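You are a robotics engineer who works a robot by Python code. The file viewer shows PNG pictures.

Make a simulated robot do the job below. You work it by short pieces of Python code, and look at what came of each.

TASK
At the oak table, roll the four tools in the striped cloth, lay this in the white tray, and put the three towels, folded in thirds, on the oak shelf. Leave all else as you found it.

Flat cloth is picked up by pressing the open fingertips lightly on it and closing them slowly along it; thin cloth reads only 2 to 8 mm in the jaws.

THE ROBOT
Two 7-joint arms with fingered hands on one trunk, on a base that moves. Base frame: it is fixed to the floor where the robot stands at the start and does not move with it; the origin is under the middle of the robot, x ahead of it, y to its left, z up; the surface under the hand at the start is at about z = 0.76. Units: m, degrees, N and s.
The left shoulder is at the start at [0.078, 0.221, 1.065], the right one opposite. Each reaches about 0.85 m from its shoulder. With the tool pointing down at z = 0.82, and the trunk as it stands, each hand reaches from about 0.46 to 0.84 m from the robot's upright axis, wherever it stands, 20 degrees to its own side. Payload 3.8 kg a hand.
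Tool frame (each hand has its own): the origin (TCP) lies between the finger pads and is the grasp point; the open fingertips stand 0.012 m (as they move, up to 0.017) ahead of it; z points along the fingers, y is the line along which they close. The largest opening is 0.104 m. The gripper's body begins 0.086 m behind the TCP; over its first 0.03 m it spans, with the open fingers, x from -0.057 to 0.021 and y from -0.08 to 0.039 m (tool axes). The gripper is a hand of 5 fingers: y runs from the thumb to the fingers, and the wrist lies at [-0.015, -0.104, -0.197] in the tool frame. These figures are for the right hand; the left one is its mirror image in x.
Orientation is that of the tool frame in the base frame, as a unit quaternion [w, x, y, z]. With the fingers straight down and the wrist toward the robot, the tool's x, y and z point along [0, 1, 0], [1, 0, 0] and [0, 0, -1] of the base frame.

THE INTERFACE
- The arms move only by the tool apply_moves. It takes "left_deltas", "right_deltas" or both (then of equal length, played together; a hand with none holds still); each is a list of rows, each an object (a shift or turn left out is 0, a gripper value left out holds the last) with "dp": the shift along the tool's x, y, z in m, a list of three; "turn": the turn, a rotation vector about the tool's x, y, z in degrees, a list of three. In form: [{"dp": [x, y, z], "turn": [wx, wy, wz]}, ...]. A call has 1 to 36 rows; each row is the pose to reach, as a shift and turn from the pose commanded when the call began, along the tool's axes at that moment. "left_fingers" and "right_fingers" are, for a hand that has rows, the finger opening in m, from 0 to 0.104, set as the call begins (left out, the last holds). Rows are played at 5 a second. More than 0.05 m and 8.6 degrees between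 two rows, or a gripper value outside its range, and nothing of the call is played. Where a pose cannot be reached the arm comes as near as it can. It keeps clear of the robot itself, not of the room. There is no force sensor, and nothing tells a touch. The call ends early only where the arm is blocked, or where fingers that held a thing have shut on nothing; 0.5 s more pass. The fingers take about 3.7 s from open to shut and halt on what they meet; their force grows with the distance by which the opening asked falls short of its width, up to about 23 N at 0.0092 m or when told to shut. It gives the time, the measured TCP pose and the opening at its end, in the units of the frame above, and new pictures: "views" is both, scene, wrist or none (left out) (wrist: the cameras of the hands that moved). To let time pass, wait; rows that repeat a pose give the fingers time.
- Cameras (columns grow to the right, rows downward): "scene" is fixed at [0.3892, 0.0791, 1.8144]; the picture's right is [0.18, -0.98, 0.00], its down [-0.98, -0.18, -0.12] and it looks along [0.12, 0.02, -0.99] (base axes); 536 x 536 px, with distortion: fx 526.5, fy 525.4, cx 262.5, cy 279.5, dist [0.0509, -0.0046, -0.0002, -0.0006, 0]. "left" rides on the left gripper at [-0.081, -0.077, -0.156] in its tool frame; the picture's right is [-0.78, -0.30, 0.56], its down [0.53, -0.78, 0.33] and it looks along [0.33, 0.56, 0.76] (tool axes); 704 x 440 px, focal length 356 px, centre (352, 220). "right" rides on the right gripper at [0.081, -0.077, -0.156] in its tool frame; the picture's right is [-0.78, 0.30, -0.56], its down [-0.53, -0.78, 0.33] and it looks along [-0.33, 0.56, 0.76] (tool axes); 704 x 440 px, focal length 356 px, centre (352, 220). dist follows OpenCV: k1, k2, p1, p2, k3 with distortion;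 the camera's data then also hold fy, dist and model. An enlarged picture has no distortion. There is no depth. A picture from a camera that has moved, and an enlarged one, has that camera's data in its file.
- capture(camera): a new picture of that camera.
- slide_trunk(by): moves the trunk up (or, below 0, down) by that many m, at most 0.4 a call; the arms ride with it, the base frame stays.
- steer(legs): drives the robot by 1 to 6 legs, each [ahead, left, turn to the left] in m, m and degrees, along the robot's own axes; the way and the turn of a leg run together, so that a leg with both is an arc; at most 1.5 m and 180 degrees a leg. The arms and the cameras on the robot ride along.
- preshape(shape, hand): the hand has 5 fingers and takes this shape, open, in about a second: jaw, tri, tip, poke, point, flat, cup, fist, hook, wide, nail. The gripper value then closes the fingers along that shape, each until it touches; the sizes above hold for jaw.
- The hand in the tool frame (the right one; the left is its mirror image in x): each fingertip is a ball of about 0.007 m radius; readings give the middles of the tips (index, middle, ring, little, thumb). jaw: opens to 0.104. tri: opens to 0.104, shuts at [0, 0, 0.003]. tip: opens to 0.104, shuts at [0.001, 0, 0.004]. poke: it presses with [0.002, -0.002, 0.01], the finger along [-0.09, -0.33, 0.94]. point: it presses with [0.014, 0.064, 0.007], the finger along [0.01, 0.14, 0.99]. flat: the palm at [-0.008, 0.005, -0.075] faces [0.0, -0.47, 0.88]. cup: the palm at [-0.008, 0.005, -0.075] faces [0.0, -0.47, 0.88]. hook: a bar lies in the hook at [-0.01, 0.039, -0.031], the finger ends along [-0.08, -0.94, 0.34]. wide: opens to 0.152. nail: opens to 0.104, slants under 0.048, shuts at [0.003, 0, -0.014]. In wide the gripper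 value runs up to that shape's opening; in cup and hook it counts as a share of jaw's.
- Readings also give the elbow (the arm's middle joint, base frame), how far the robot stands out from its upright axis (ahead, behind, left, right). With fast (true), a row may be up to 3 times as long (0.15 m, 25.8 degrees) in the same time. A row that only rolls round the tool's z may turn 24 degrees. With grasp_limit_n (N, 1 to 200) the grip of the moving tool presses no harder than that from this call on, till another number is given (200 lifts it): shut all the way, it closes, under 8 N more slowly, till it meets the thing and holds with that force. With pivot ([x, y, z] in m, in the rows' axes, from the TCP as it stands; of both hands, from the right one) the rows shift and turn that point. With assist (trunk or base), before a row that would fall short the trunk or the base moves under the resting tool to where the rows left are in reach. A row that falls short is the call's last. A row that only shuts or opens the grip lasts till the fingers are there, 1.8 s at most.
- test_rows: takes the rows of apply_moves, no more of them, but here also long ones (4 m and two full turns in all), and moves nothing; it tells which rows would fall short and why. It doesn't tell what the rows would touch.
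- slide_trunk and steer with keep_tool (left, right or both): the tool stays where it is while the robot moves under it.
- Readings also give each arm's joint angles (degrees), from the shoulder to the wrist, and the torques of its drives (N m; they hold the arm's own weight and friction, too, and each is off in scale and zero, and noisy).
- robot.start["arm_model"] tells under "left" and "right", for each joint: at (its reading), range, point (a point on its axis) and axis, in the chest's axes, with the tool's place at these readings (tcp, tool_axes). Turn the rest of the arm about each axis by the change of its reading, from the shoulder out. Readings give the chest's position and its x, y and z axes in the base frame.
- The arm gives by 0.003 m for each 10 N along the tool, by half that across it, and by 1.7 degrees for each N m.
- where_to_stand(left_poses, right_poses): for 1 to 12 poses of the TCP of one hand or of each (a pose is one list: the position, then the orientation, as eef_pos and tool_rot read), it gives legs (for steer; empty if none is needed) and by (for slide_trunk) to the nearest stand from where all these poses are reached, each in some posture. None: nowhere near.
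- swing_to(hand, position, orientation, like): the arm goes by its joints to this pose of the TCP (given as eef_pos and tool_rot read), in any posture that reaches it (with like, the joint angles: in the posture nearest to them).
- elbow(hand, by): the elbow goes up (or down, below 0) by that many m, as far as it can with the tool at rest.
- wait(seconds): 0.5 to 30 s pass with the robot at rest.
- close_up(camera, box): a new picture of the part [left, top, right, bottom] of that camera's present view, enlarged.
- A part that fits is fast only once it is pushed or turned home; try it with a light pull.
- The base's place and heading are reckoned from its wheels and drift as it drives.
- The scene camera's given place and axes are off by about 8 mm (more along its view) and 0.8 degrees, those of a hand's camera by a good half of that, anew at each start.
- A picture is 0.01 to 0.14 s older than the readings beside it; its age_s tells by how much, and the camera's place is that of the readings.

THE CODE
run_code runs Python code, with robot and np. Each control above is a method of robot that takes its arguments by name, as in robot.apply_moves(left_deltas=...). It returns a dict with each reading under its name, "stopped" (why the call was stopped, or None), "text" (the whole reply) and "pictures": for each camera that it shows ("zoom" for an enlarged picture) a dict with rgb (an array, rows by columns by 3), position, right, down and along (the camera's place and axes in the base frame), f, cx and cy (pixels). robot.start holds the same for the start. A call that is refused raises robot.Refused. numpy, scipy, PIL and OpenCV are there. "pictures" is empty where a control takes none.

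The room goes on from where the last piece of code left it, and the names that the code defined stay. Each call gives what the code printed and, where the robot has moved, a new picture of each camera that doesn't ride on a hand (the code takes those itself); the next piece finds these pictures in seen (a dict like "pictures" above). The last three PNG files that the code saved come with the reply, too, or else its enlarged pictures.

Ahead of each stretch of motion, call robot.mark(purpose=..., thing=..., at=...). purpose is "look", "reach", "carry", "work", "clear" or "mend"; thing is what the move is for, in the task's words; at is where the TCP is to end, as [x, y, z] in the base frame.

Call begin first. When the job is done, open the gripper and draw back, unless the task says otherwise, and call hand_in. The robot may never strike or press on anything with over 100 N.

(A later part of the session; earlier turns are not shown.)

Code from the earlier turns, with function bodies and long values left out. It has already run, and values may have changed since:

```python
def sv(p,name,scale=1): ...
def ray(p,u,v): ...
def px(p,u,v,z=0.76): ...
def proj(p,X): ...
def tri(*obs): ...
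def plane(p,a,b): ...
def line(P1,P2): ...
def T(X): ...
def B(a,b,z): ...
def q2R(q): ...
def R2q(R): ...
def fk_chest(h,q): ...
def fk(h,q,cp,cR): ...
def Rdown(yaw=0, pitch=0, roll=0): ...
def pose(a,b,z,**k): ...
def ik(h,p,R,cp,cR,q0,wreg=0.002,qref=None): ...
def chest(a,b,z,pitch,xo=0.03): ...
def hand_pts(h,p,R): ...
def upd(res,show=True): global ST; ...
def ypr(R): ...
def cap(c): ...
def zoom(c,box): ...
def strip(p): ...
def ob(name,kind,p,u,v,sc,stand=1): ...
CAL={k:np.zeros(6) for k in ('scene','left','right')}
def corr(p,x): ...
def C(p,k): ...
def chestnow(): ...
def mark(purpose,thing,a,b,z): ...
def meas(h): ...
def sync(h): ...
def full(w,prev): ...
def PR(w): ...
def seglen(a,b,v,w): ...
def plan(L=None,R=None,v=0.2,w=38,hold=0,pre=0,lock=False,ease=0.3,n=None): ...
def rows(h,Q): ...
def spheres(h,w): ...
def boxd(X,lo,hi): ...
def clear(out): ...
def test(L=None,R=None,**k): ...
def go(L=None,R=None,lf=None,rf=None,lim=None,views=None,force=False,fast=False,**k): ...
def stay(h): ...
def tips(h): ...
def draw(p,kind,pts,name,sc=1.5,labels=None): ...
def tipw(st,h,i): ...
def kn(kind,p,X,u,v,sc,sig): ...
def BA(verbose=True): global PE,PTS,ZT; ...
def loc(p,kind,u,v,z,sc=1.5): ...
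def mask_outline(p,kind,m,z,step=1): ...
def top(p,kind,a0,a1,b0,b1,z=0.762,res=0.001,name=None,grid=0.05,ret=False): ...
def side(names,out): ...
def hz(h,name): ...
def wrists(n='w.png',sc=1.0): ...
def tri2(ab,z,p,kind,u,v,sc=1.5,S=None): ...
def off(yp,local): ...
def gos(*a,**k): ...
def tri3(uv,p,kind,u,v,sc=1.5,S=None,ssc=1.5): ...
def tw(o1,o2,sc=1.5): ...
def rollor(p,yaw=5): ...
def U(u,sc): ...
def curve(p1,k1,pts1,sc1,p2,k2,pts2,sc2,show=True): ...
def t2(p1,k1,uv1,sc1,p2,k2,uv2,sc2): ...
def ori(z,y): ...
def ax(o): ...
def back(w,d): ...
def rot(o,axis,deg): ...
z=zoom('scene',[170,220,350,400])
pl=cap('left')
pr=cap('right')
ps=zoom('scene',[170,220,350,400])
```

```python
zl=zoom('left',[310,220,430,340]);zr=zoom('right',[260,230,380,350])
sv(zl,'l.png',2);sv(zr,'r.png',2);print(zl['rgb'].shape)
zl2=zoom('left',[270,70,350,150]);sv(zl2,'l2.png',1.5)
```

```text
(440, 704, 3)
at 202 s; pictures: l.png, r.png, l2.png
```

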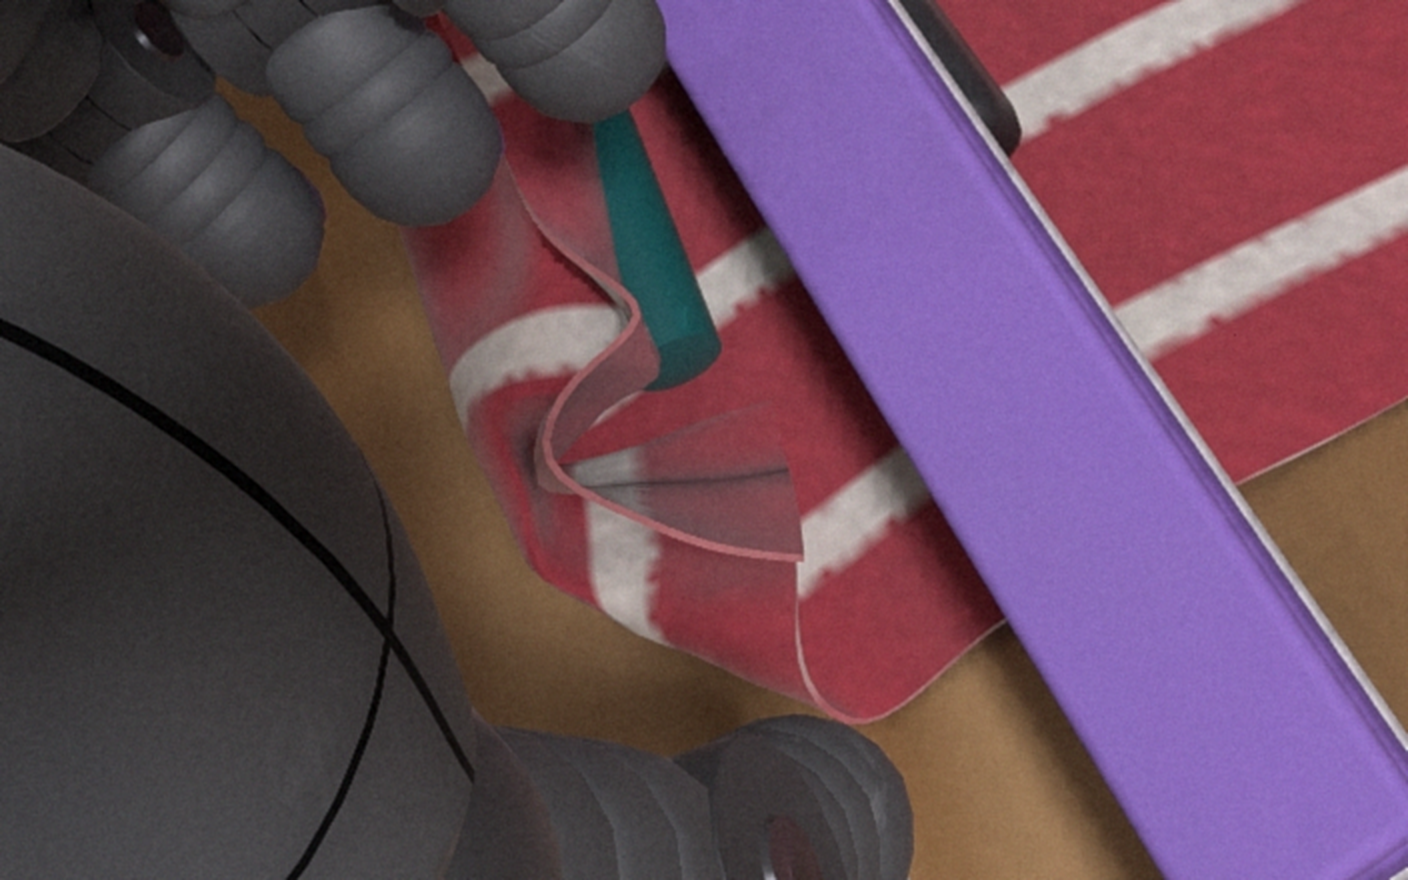

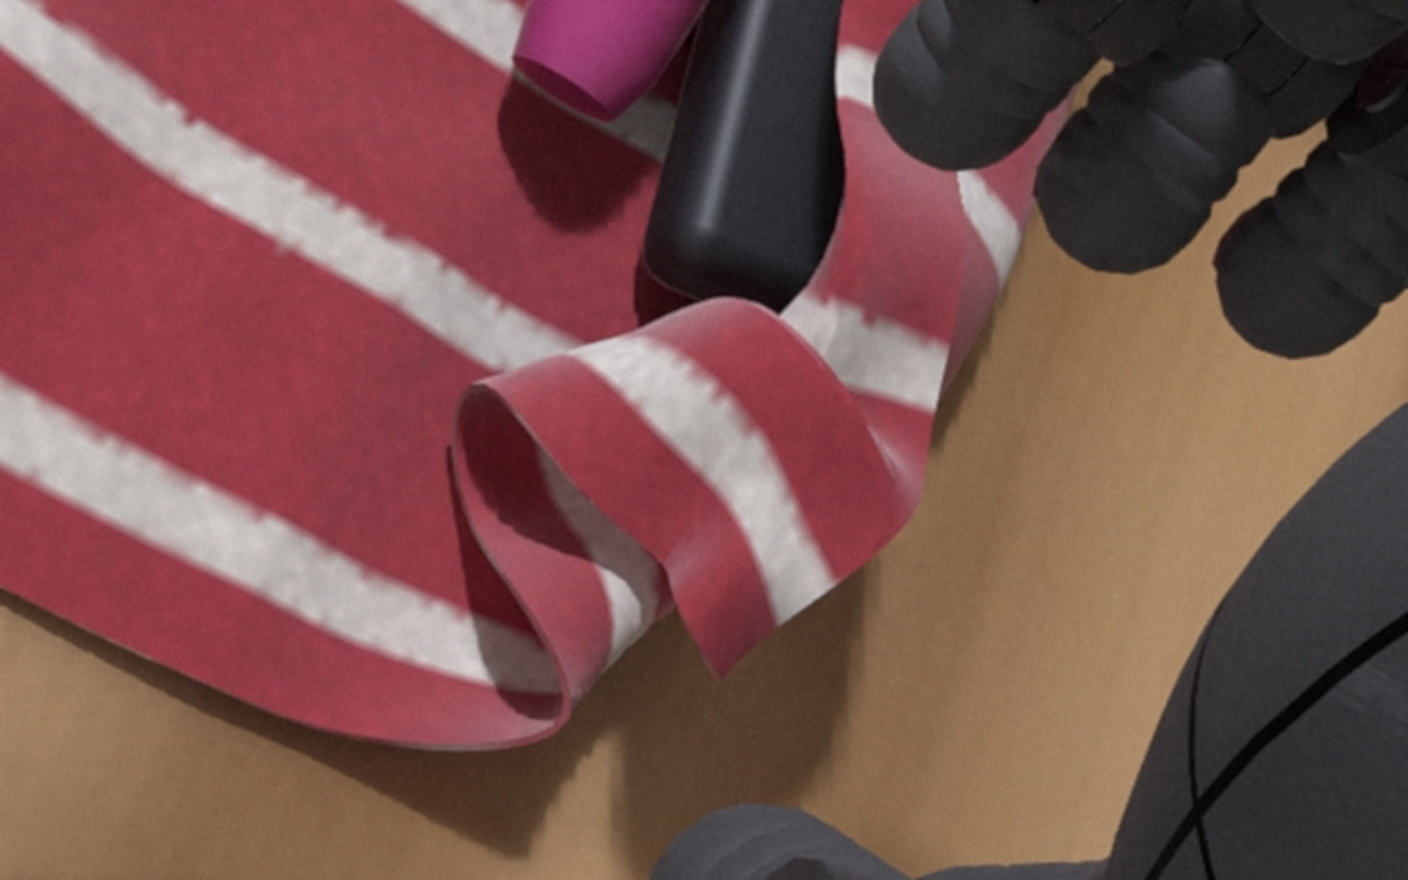

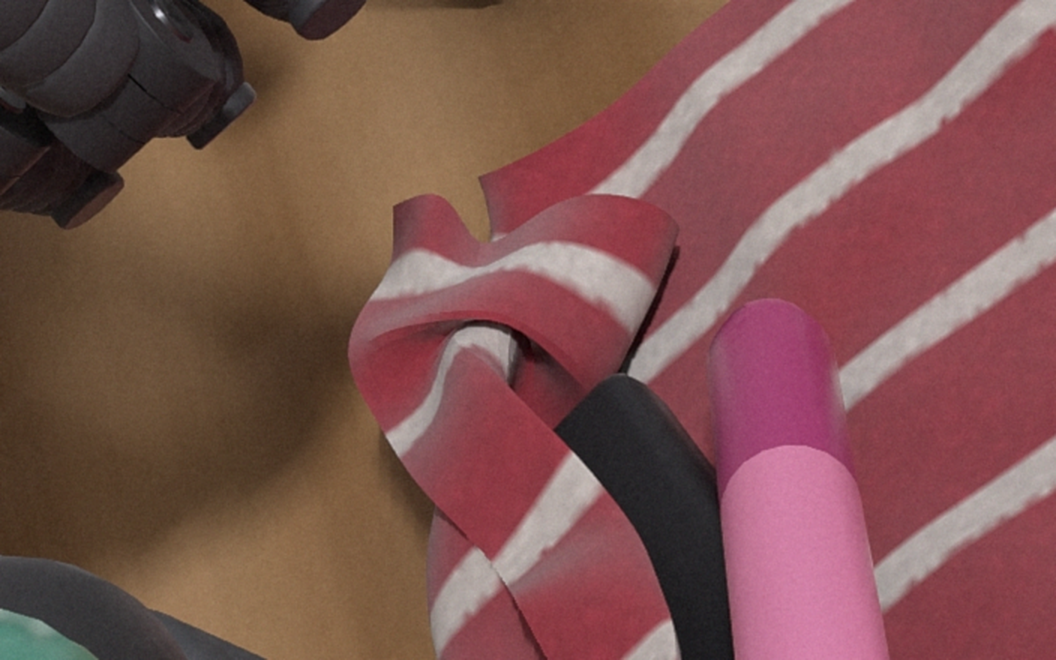

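```python
print('Rcorner',t2(zr,'right',(722,678),2,z,'scene',(905,262),2),t2(zr,'right',(722,678),2,zl2,'left',(394,207),1.5))
print('R stripe end',t2(zr,'right',(803,605),2,z,'scene',(868,252),2))
print('R loop',t2(zr,'right',(465,392),2,z,'scene',(865,355),2))
print('R fold end',t2(zr,'right',(567,715),2,z,'scene',(925,288),2))
print('R edge2',t2(zr,'right',(918,510),2,z,'scene',(830,240),2))
print('Lcorner',t2(zl,'left',(802,556),2,z,'scene',(218,422),2))
print('L edge1',t2(zl,'left',(545,440),2,z,'scene',(256,374),2))
print('L edge2',t2(zl,'left',(636,315),2,z,'scene',(280,400),2))
print('L fold',t2(zl,'left',(850,720),2,z,'scene',(190,412),2))
print('near L corner',t2(pl,'left',(1031,187),1.5,z,'scene',(333,990),2))
print('near R corner',t2(pr,'right',(280,270),1.5,z,'scene',(866,626),2))
print(CAL)
```

```text
Rcorner (array([ 0.5049, -0.2082,  0.771 ]), 0.0011) (array([ 0.5074, -0.2109,  0.779 ]), 0.0048)
R stripe end (array([ 0.5113, -0.1971,  0.7688]), 0.0014)
R loop (array([ 0.4772, -0.1895,  0.7527]), 0.0002)
R fold end (array([ 0.4961, -0.2145,  0.7596]), 0.0013)
R edge2 (array([ 0.5173, -0.1848,  0.7741]), 0.0013)
Lcorner (array([0.4996, 0.0308, 0.786 ]), 0.0027)
L edge1 (array([0.5115, 0.0146, 0.8008]), 0.0035)
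L edge2 (array([0.501 , 0.008 , 0.7976]), 0.0024)
L fold (array([0.5066, 0.041 , 0.7731]), 0.0032)
near L corner (array([0.308 , 0.0293, 0.7604]), 0.0031)
near R corner (array([ 0.3844, -0.1685,  0.7696]), 0.0025)
{'scene': array([ 0.0006,  0.0043, -0.0095, -0.0119, -0.0035,  0.0224]), 'left': array([-0.002 ,  0.0057, -0.0007, -0.0024,  0.0046,  0.0225]), 'right': array([-0.0011, -0.004 , -0.0018,  0.0035,  0.0065,  0.0051])}
at 202 s; pictures: none, as the robot has not moved
```

```python
zl0,zr0=zl,zr
r=gos(L=[(0.512,0.022,0.812,-90,0,0)],R=[(0.506,-0.2,0.806,90,0,0)],lf=0.04,rf=0.04,lock=True,v=0.1)
zl=zoom('left',[280,220,440,360]);zr=zoom('right',[250,220,410,360])
sv(zl,'l.png',2);sv(zr,'r.png',2)
print(tips('left').round(4));print(tips('right').round(4))
```

```text
l t=203.3 rows 4 [0.5129 0.0222 0.8121] [-89.9  -0.   -0.2] err [0.9 0.2 0.1] gap 0.0404 elb [0.31 0.37 1.05]
  r t=203.3 rows 4 [ 0.5069 -0.1999  0.8054] [90.1 -0.1  0.1] err [ 0.9  0.1 -0.6] gap 0.0396 elb [ 0.22 -0.42  0.96]
[[ 0.5067 -0.0048  0.8079]
 [ 0.5235 -0.0048  0.808 ]
 [ 0.5396 -0.0054  0.8124]
 [ 0.5556 -0.0071  0.8236]
 [ 0.5132  0.05    0.8091]]
[[ 0.5014 -0.1732  0.8007]
 [ 0.5173 -0.1718  0.8018]
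 [ 0.5343 -0.1723  0.805 ]
 [ 0.5504 -0.1693  0.817 ]
 [ 0.507  -0.2267  0.8018]]
at 203 s; pictures: scene, l.png, r.png
```

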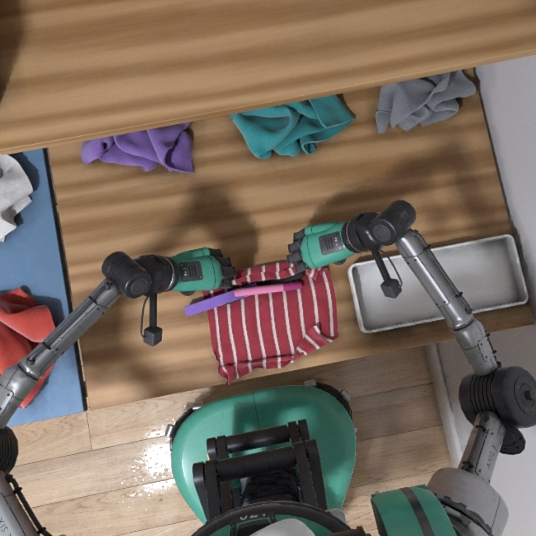

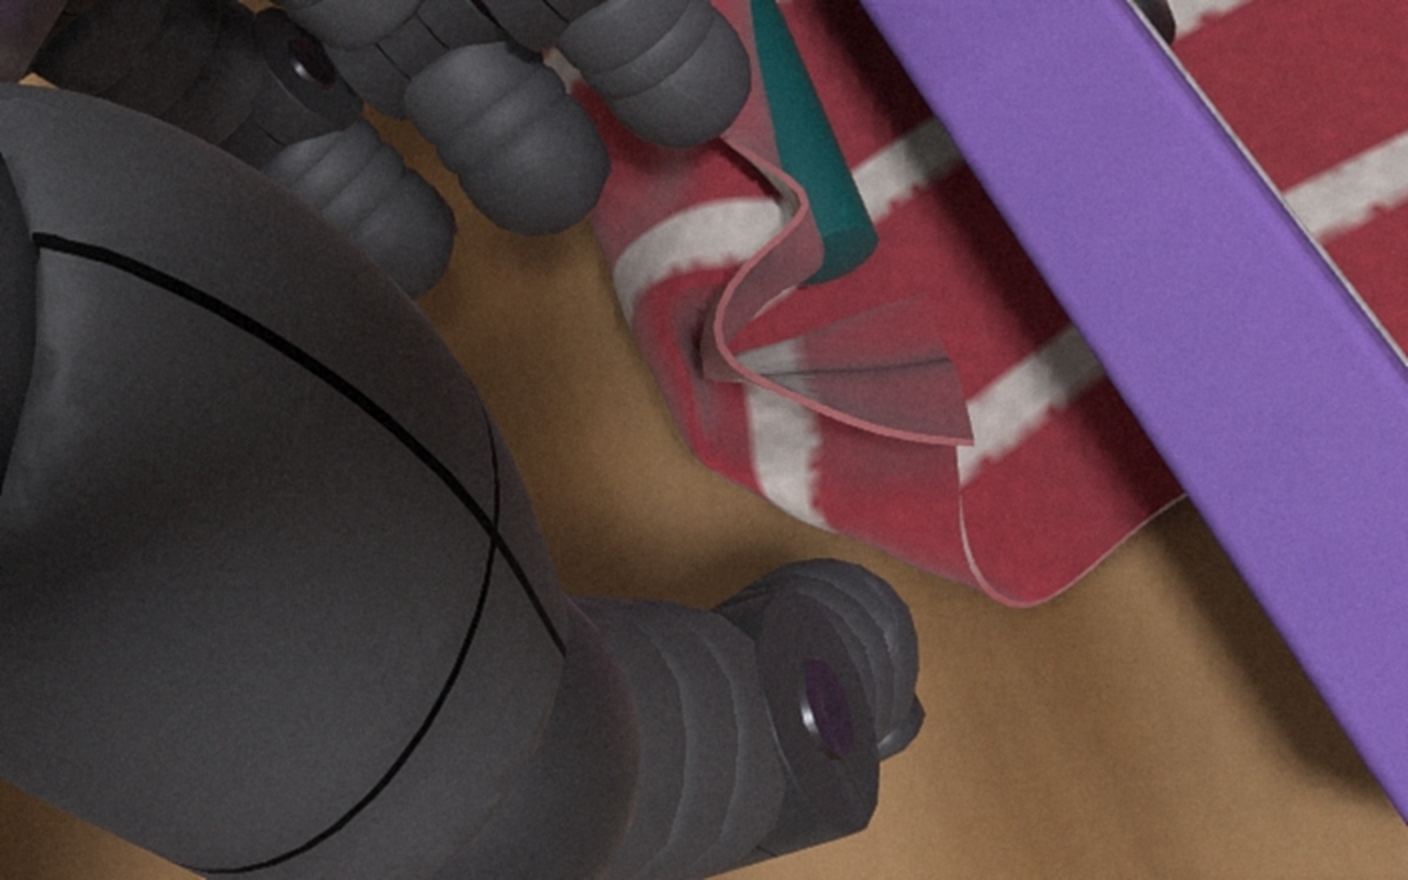

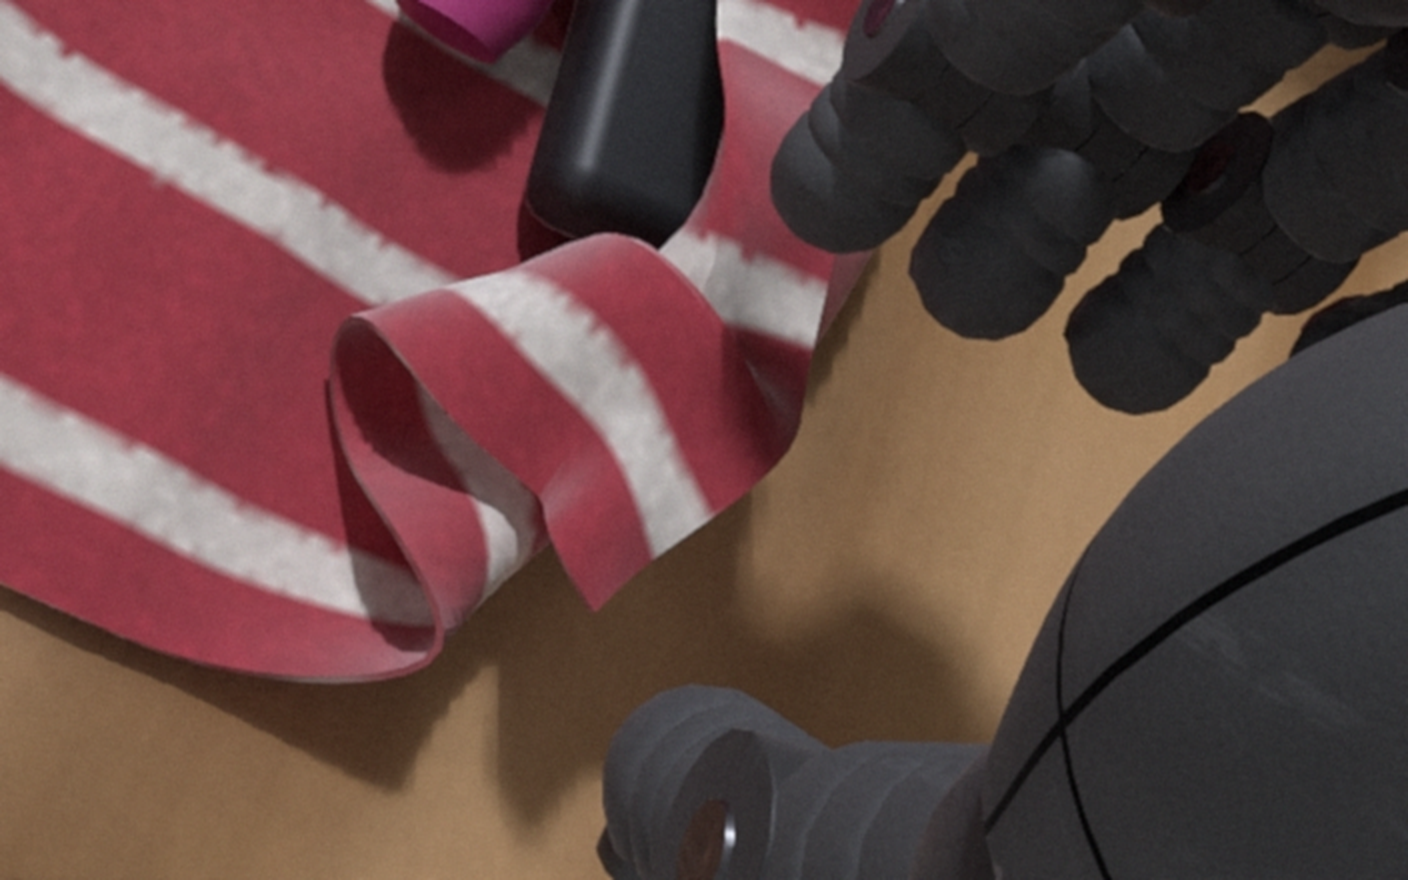

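```python
for nm,uv in dict(corner=(596,610),stripe=(682,535),edge2=(795,440),loop=(345,322),fold=(440,650)).items():
    print(nm,[loc(zr,'right',*uv,zz,2)[:2].round(3).tolist() for zz in (0.765,0.775,0.785,0.795)])
for nm,uv in dict(corner=(972,441),e1=(718,330),e2=(803,200),fold=(1020,605),teal=(850,255)).items():
    print(nm,[loc(zl,'left',*uv,zz,2)[:2].round(3).tolist() for zz in (0.765,0.775,0.785,0.795)])
for nm,uv in dict(Rc=(905,262),Rs=(868,252),Rl=(865,355),Rf=(925,288),Re=(830,240),Lc=(218,422),Le1=(256,374),Le2=(280,400),Lf=(190,412)).items():
    print(nm,loc(z,'scene',*uv,0.78,2).round(4))
```

```text
corner [[0.508, -0.207], [0.504, -0.21], [0.5, -0.214], [0.495, -0.217]]
stripe [[0.514, -0.196], [0.51, -0.2], [0.505, -0.204], [0.5, -0.208]]
edge2 [[0.523, -0.181], [0.518, -0.185], [0.513, -0.19], [0.508, -0.195]]
loop [[0.473, -0.194], [0.471, -0.198], [0.468, -0.202], [0.466, -0.206]]
fold [[0.495, -0.217], [0.491, -0.22], [0.488, -0.223], [0.484, -0.226]]
corner [[0.51, 0.024], [0.506, 0.028], [0.502, 0.032], [0.499, 0.036]]
e1 [[0.531, -0.002], [0.527, 0.003], [0.522, 0.009], [0.517, 0.014]]
e2 [[0.516, -0.009], [0.512, -0.004], [0.508, 0.002], [0.504, 0.007]]
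fold [[0.512, 0.041], [0.508, 0.044], [0.505, 0.047], [0.501, 0.05]]
teal [[0.514, -0.001], [0.51, 0.004], [0.506, 0.01], [0.502, 0.015]]
Rc [ 0.503  -0.2063  0.78  ]
Rs [ 0.5088 -0.1949  0.78  ]
Rl [ 0.4751 -0.1864  0.78  ]
Rf [ 0.493 -0.211  0.78 ]
Re [ 0.5155 -0.1834  0.78  ]
Lc [0.4979 0.0298 0.78  ]
Le1 [0.5111 0.0142 0.78  ]
Le2 [0.5009 0.0081 0.78  ]
Lf [0.5032 0.0383 0.78  ]
at 203 s; pictures: none, as the robot has not moved
```

```python
r=gos(L=[(0.511,0.023,0.7885,-90,0,0)],R=[(0.5045,-0.2,0.7795,90,0,0)],lock=True,v=0.08)
r=gos(L=stay('left'),R=stay('right'),lf=0.0,rf=0.0,lim=15,n=2)
print(r['left_finger_gap'],r['right_finger_gap'])
zl=zoom('left',[280,200,440,340]);zr=zoom('right',[250,200,410,340])
sv(zl,'l.png',1.5);sv(zr,'r.png',1.5)
```

```text
l t=204.6 rows 4 [0.5119 0.0225 0.7881] [-90.   -0.   -0.1] err [ 0.9 -0.5 -0.4] gap 0.0404 elb [0.31 0.37 1.04]
  r t=204.6 rows 4 [ 0.5047 -0.2004  0.7796] [90.   0.   0.2] err [ 0.2 -0.4  0.1] gap 0.0392 elb [ 0.21 -0.42  0.95]
  l t=207.5 rows 2 [0.5119 0.0227 0.7881] [-89.9  -0.1  -0.1] err [ 0.9 -0.3 -0.4] gap 0.0 elb [0.31 0.37 1.04]
  r t=207.5 rows 2 [ 0.5051 -0.2003  0.7793] [90.1 -0.1  0.1] err [ 0.6 -0.3 -0.2] gap 0.0 elb [ 0.21 -0.42  0.95]
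0.0 0.0
at 208 s; pictures: scene, l.png, r.png
```

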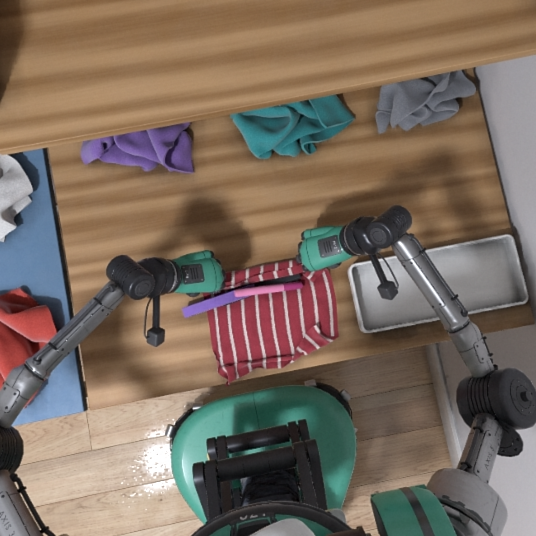

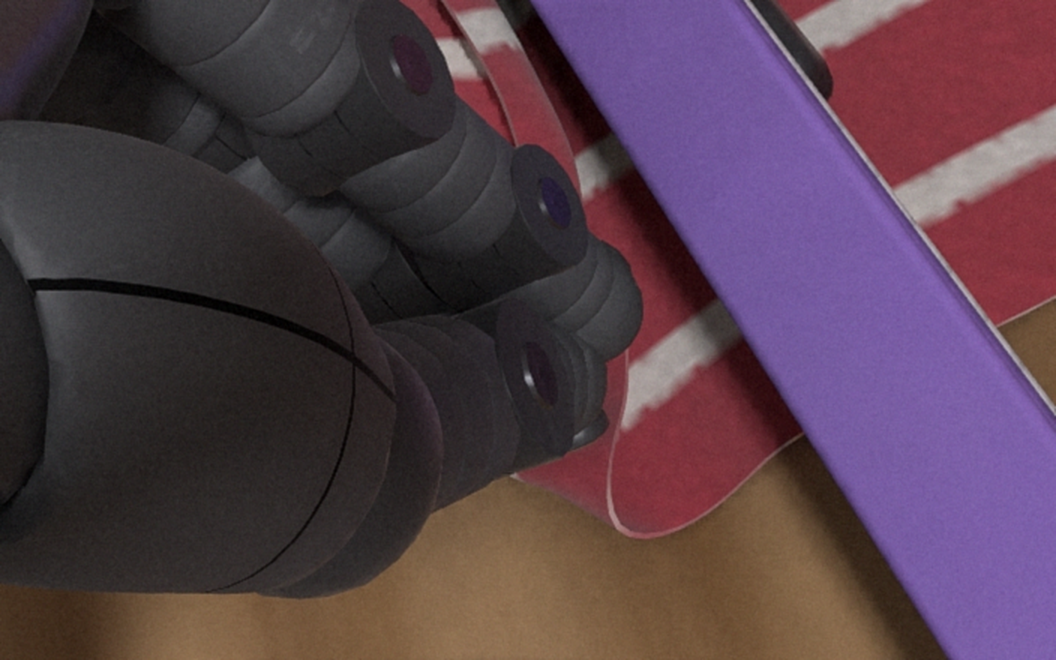

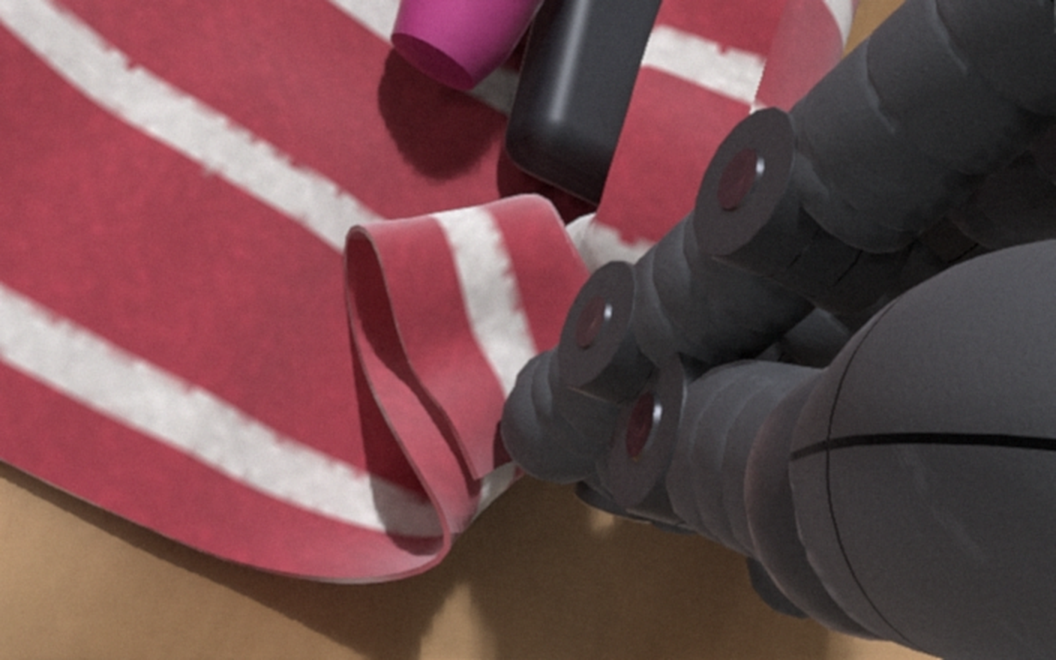

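```python
r=gos(L=[(0.535,0.025,0.80,-90,0,0)],R=[(0.53,-0.203,0.795,90,0,0)],lock=True,v=0.06)
zl=zoom('left',[280,180,480,340]);zr=zoom('right',[220,180,420,340])
sv(zl,'l.png',1.5);sv(zr,'r.png',1.5)
ps=zoom('scene',[170,220,350,400]); sv(ps,'z0.png',2)
```

```text
l t=209.1 rows 4 [0.536  0.0255 0.7994] [-89.9  -0.   -0.2] err [ 1.   0.5 -0.6] gap 0.0 elb [0.32 0.35 1.05]
  r t=209.1 rows 4 [ 0.5304 -0.2035  0.7946] [90.  -0.1  0.2] err [ 0.4 -0.5 -0.4] gap 0.0 elb [ 0.23 -0.4   0.96]
at 210 s; pictures: scene, l.png, r.png, z0.png
```

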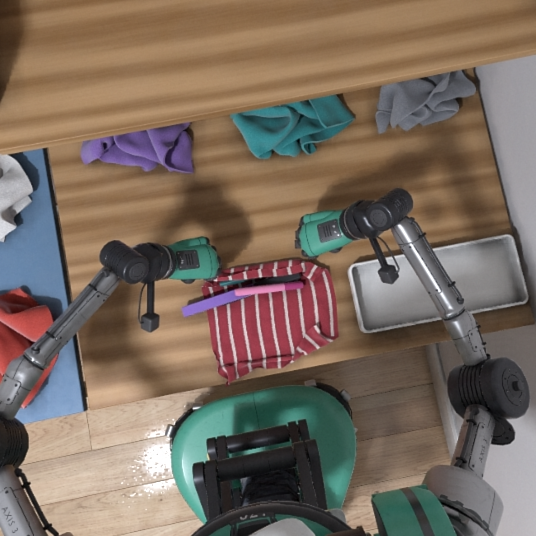

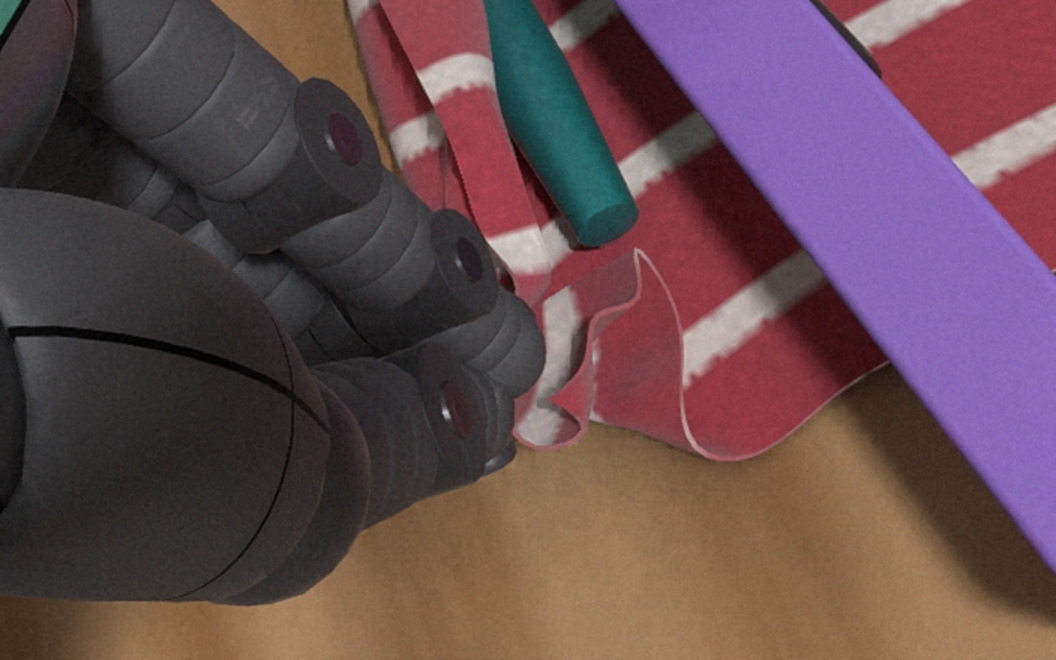

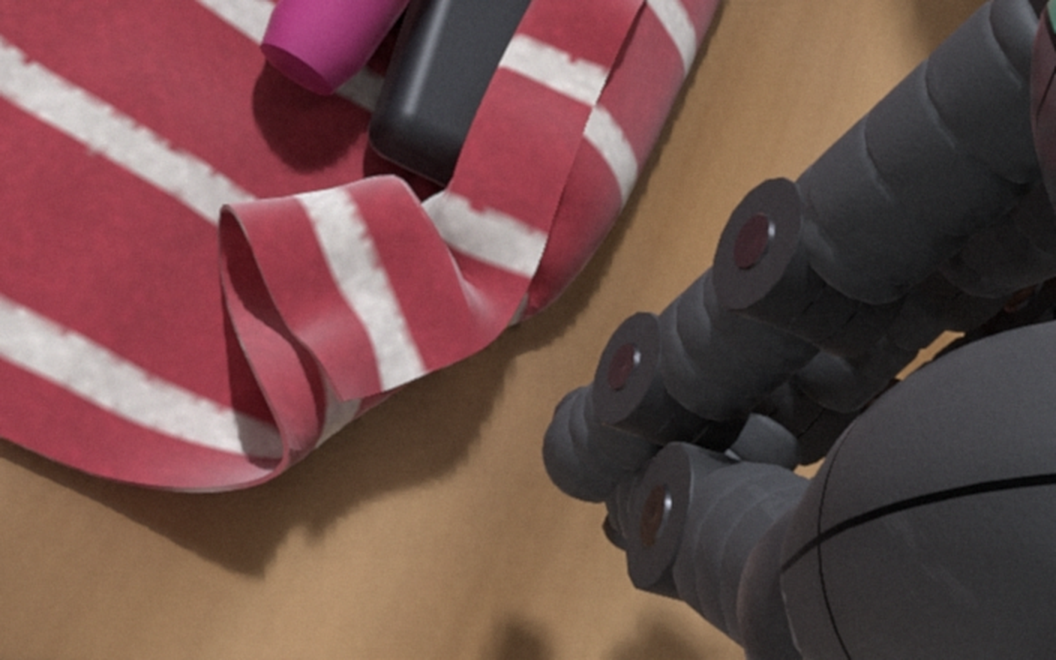

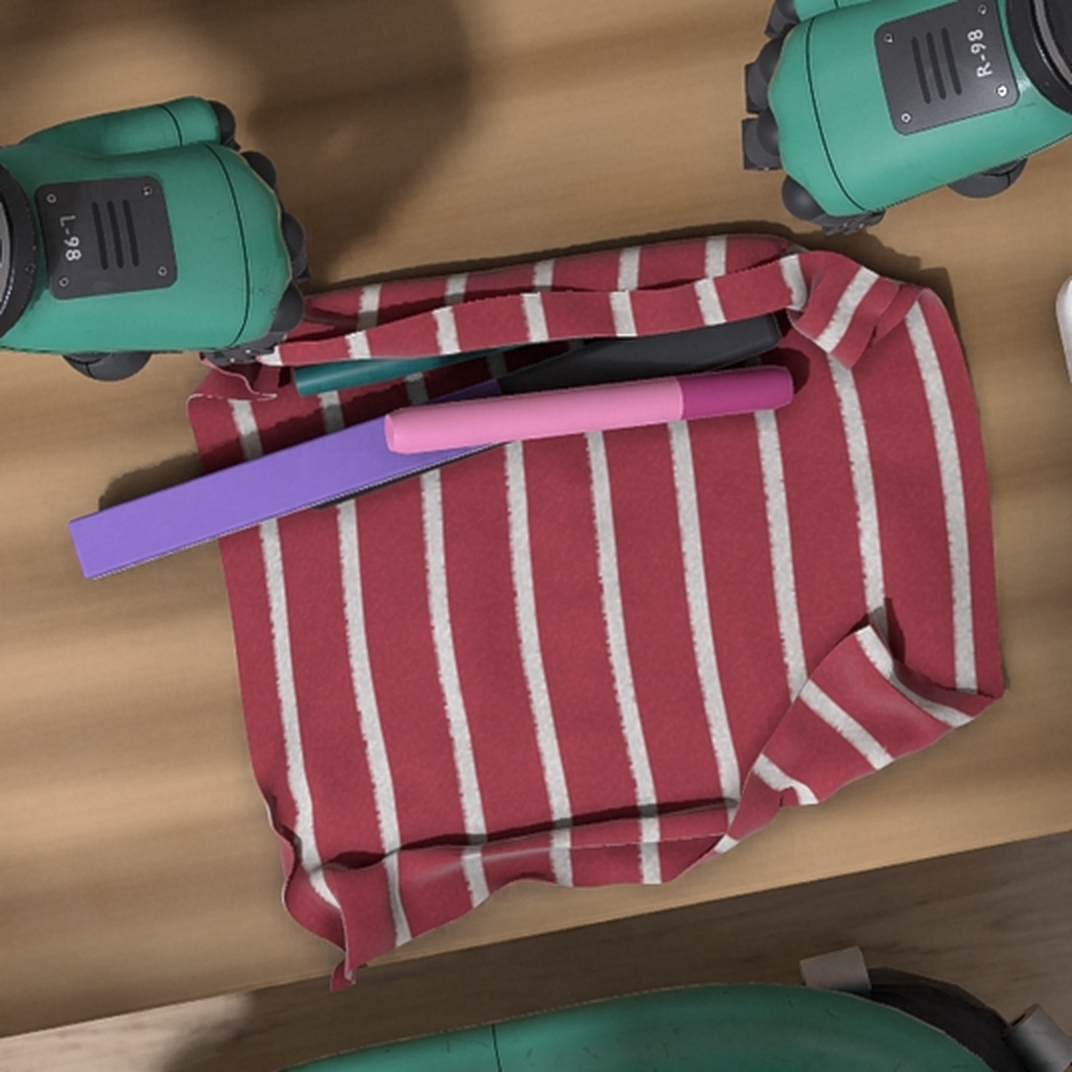

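```python
r=gos(L=[(0.58,0.04,0.795,-90,0,0)],R=[(0.535,-0.207,0.797,90,0,0)],rf=0.04,lock=True,v=0.06)
zl=zoom('left',[280,120,560,340]);zr=zoom('right',[220,180,420,340])
sv(zl,'l.png',1.5);sv(zr,'r.png',1.5)
ps=zoom('scene',[170,220,350,400]); sv(ps,'z0.png',2)
```

```text
l t=214.3 rows 6 [0.5806 0.0399 0.794 ] [-89.9  -0.   -0.2] err [ 0.6 -0.1 -1. ] gap 0.0 elb [0.33 0.33 1.04]
  r t=214.3 rows 6 [ 0.5355 -0.2064  0.7971] [90.  -0.1  0.1] err [0.5 0.6 0.1] gap 0.038 elb [ 0.24 -0.4   0.96]
at 216 s; pictures: scene, l.png, r.png, z0.png
```

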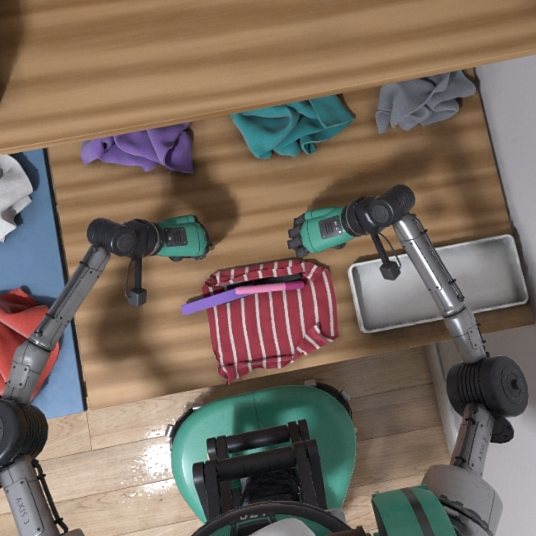

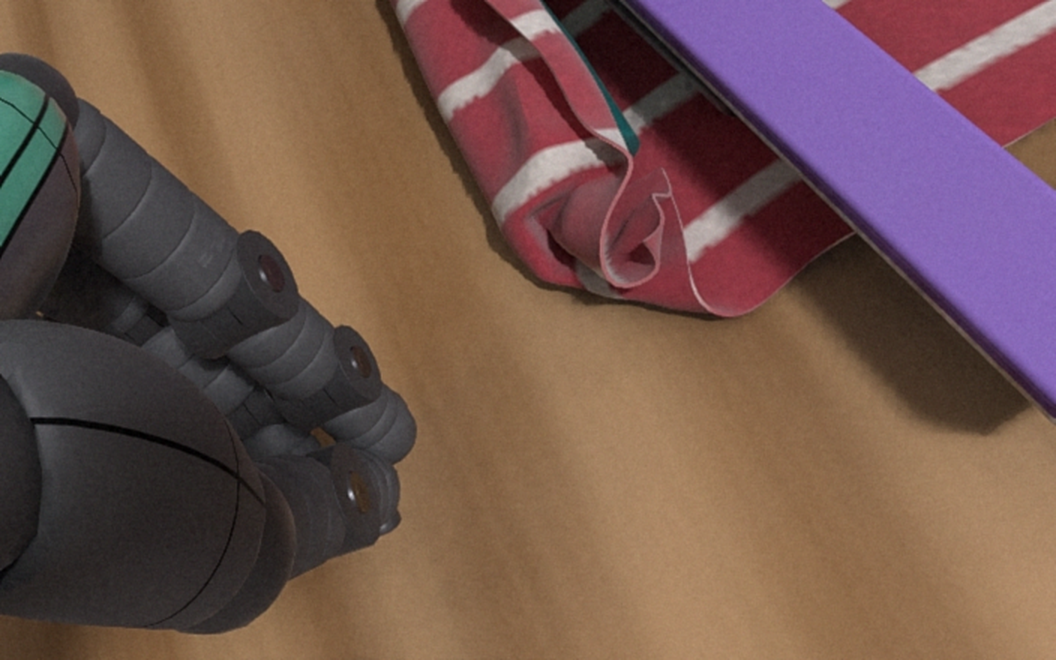

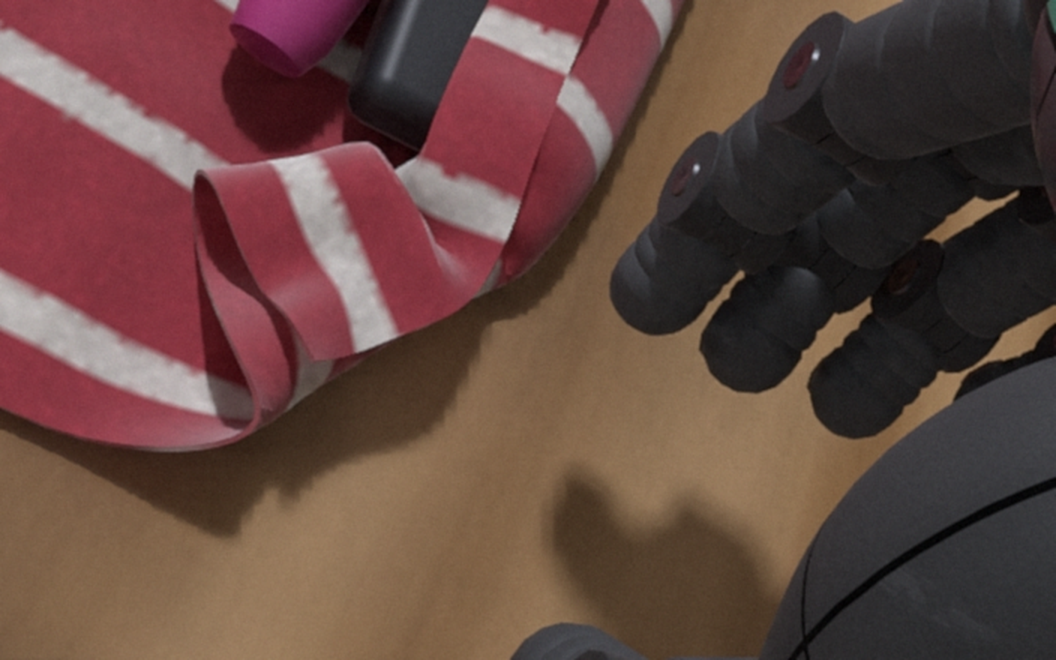

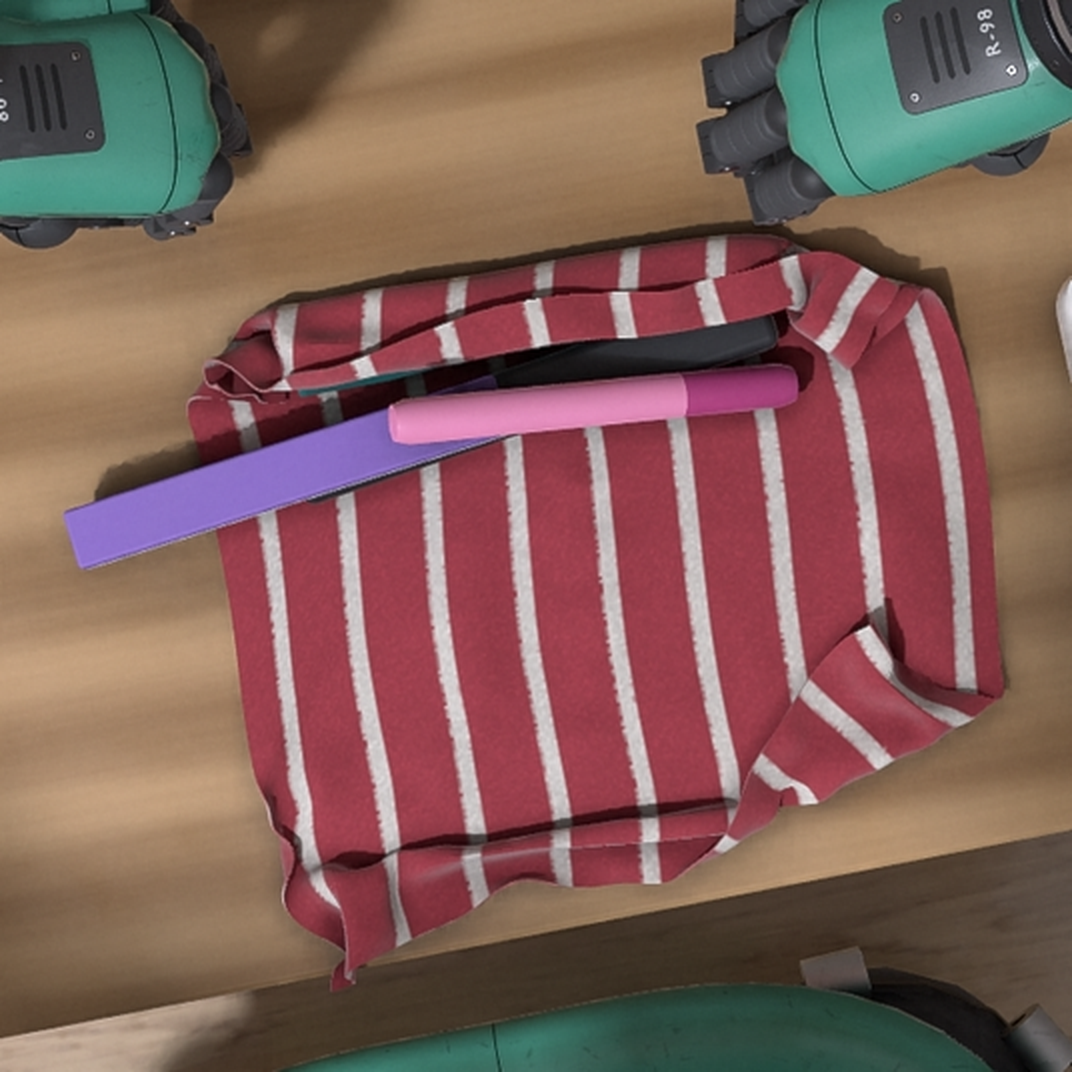

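```python
pl=cap('left');pr=cap('right');sv(pl,'l.png',1.5);sv(pr,'r.png',1.5)
ps=zoom('scene',[175,240,335,330])
top(ps,'scene',0.43,0.55,-0.23,0.10,z=0.782,res=0.00025,name='t.png',grid=0.02)
```

```text
at 218 s; pictures: l.png, r.png, t.png
```

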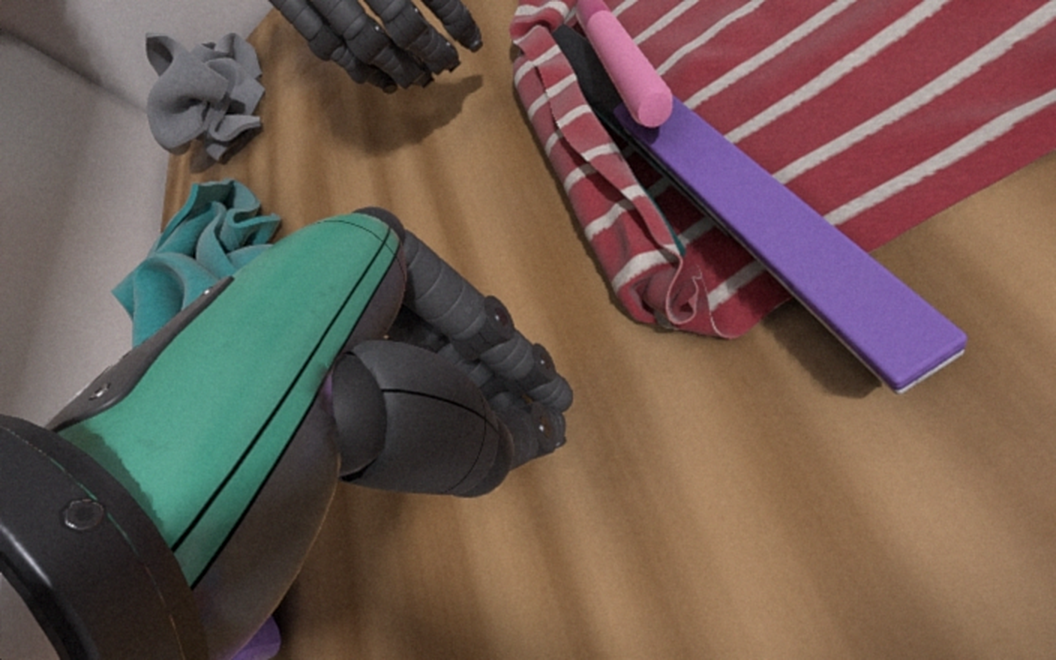

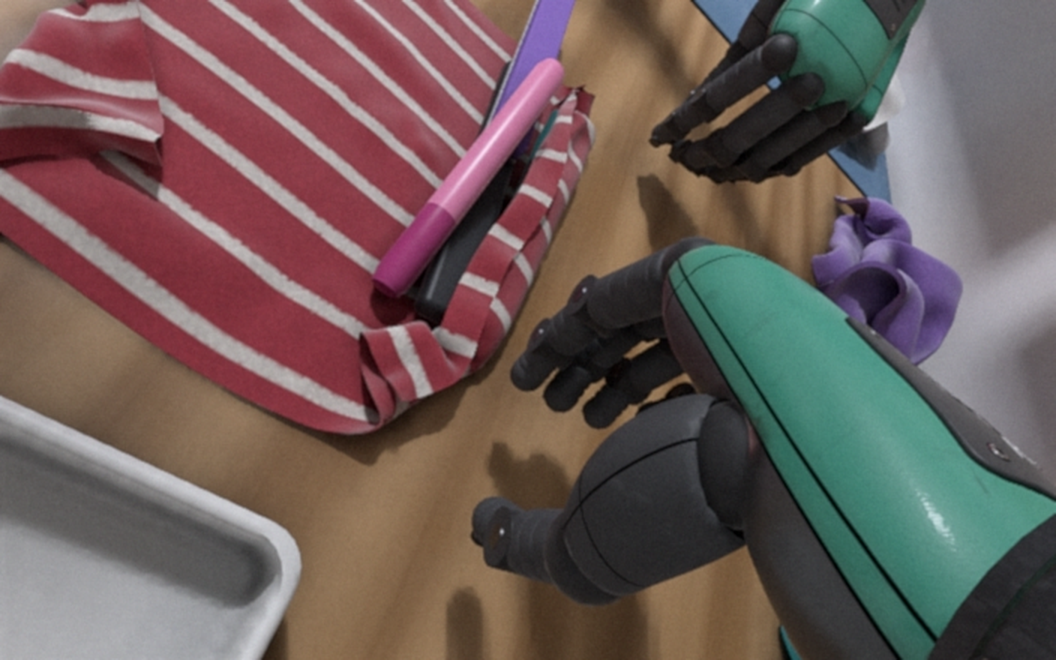

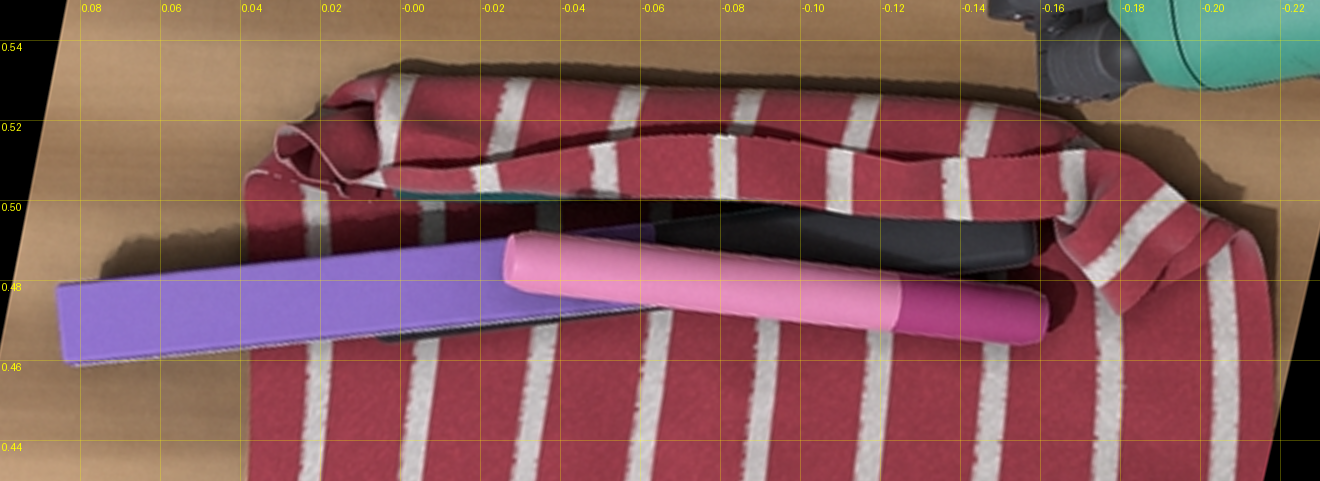

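```python
for nm,p_,k,uv in [('pur nearL top',pl,'left',(964,338)),('pur farL top',pl,'left',(897,378)),('pinkL',pl,'left',(654,110)),('pinkR',pr,'right',(387,286)),('pinkL r',pr,'right',(552,70)),('pink band',pr,'right',(438,213)),('blackR',pr,'right',(430,308))]:
    print(nm,[loc(p_,k,*uv,zz,1.5)[:2].round(3).tolist() for zz in (0.77,0.78,0.79,0.80)])
gL=(0.478,0.048,0.7895,1,0,-10);gR=(0.4725,-0.125,0.789,1,0,12)
test(L=[(0.55,0.05,0.83,-60,0,-3),(0.485,0.055,0.825,-5,0,-10),gL],R=[(0.52,-0.19,0.83,60,0,4),(0.477,-0.133,0.825,6,0,12),gR],lock=True)
```

```text
pur nearL top [[0.462, 0.08], [0.464, 0.082], [0.466, 0.084], [0.469, 0.086]]
pur farL top [[0.481, 0.081], [0.482, 0.083], [0.484, 0.085], [0.485, 0.087]]
pinkL [[0.486, -0.066], [0.487, -0.056], [0.488, -0.045], [0.489, -0.035]]
pinkR [[0.469, -0.167], [0.469, -0.173], [0.468, -0.179], [0.467, -0.186]]
pinkL r [[0.488, 0.027], [0.486, 0.01], [0.484, -0.007], [0.482, -0.023]]
pink band [[0.472, -0.12], [0.471, -0.129], [0.47, -0.138], [0.469, -0.147]]
blackR [[0.489, -0.165], [0.487, -0.171], [0.485, -0.177], [0.483, -0.184]]
14 rows {'shelf': 0.09, 'wall': 0.249, 'hands': 0.018}
every row is in reach
left fingertips at the last pose, as now bent (base frame): [[0.436, 0.213, 0.785], [0.428, 0.228, 0.783], [0.421, 0.243, 0.784], [0.416, 0.261, 0.794], [0.424, 0.216, 0.786]]
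right fingertips at the last pose, as now bent (base frame): [[0.509, 0.071, 0.786], [0.515, 0.056, 0.783], [0.522, 0.039, 0.783], [0.531, 0.025, 0.792], [0.46, 0.045, 0.786]]
at 221 s; pictures: scene
```

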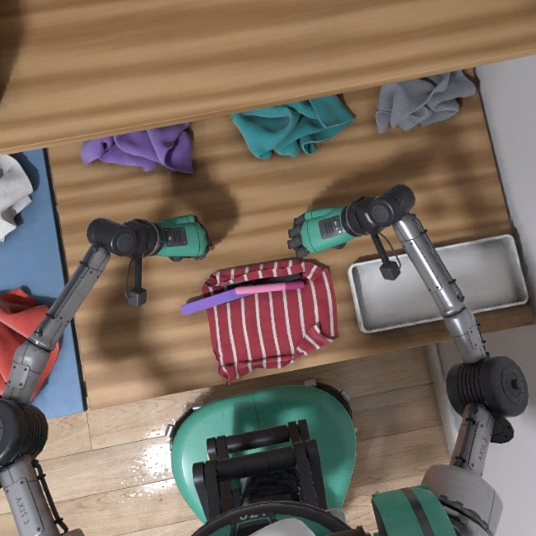

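```python
gL=(0.4765,0.064,0.790,1,0,-12);gR=(0.4745,-0.103,0.7915,1,0,14)
pL=back(gL,0.03);pR=back(gR,0.03)
LL=[(0.55,0.06,0.83,-60,0,-4),pL];RR=[(0.52,-0.19,0.83,60,0,5),pR]
t=test(L=LL+[gL],R=RR+[gR],lock=True)
if 'every row' in t['text']:
    mark('mend','pink pen and purple tool',*gL[:3])
    r=gos(L=LL,R=RR,lf=0.034,rf=0.03,lock=True)
    zl=zoom('left',[230,130,530,400]);zr=zoom('right',[174,130,474,400])
    sv(zl,'l.png',1.5);sv(zr,'r.png',1.5)
    ps=zoom('scene',[175,240,335,330])
    top(ps,'scene',0.43,0.55,-0.23,0.10,z=0.782,res=0.00025,name='t.png',grid=0.02)
```

```text
17 rows {'shelf': 0.089, 'wall': 0.249, 'hands': 0.023}
every row is in reach
left fingertips at the last pose, as now bent (base frame): [[0.429, 0.228, 0.786], [0.42, 0.242, 0.784], [0.414, 0.258, 0.783], [0.409, 0.275, 0.792], [0.417, 0.231, 0.787]]
right fingertips at the last pose, as now bent (base frame): [[0.503, 0.092, 0.789], [0.509, 0.077, 0.785], [0.515, 0.061, 0.785], [0.525, 0.046, 0.793], [0.454, 0.066, 0.789]]
  l t=225.8 rows 14 [0.4766 0.0701 0.8186] [  1.1   0.2 -12. ] err [ 0.2 -0.1 -0.7] gap 0.034 elb [0.26 0.43 1.06]
  r t=225.8 rows 14 [ 0.4755 -0.11    0.8203] [ 0.9  0.1 13.9] err [ 0.9  0.3 -0.3] gap 0.0296 elb [ 0.17 -0.41  0.92]
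at 226 s; pictures: scene, l.png, r.png, t.png
```

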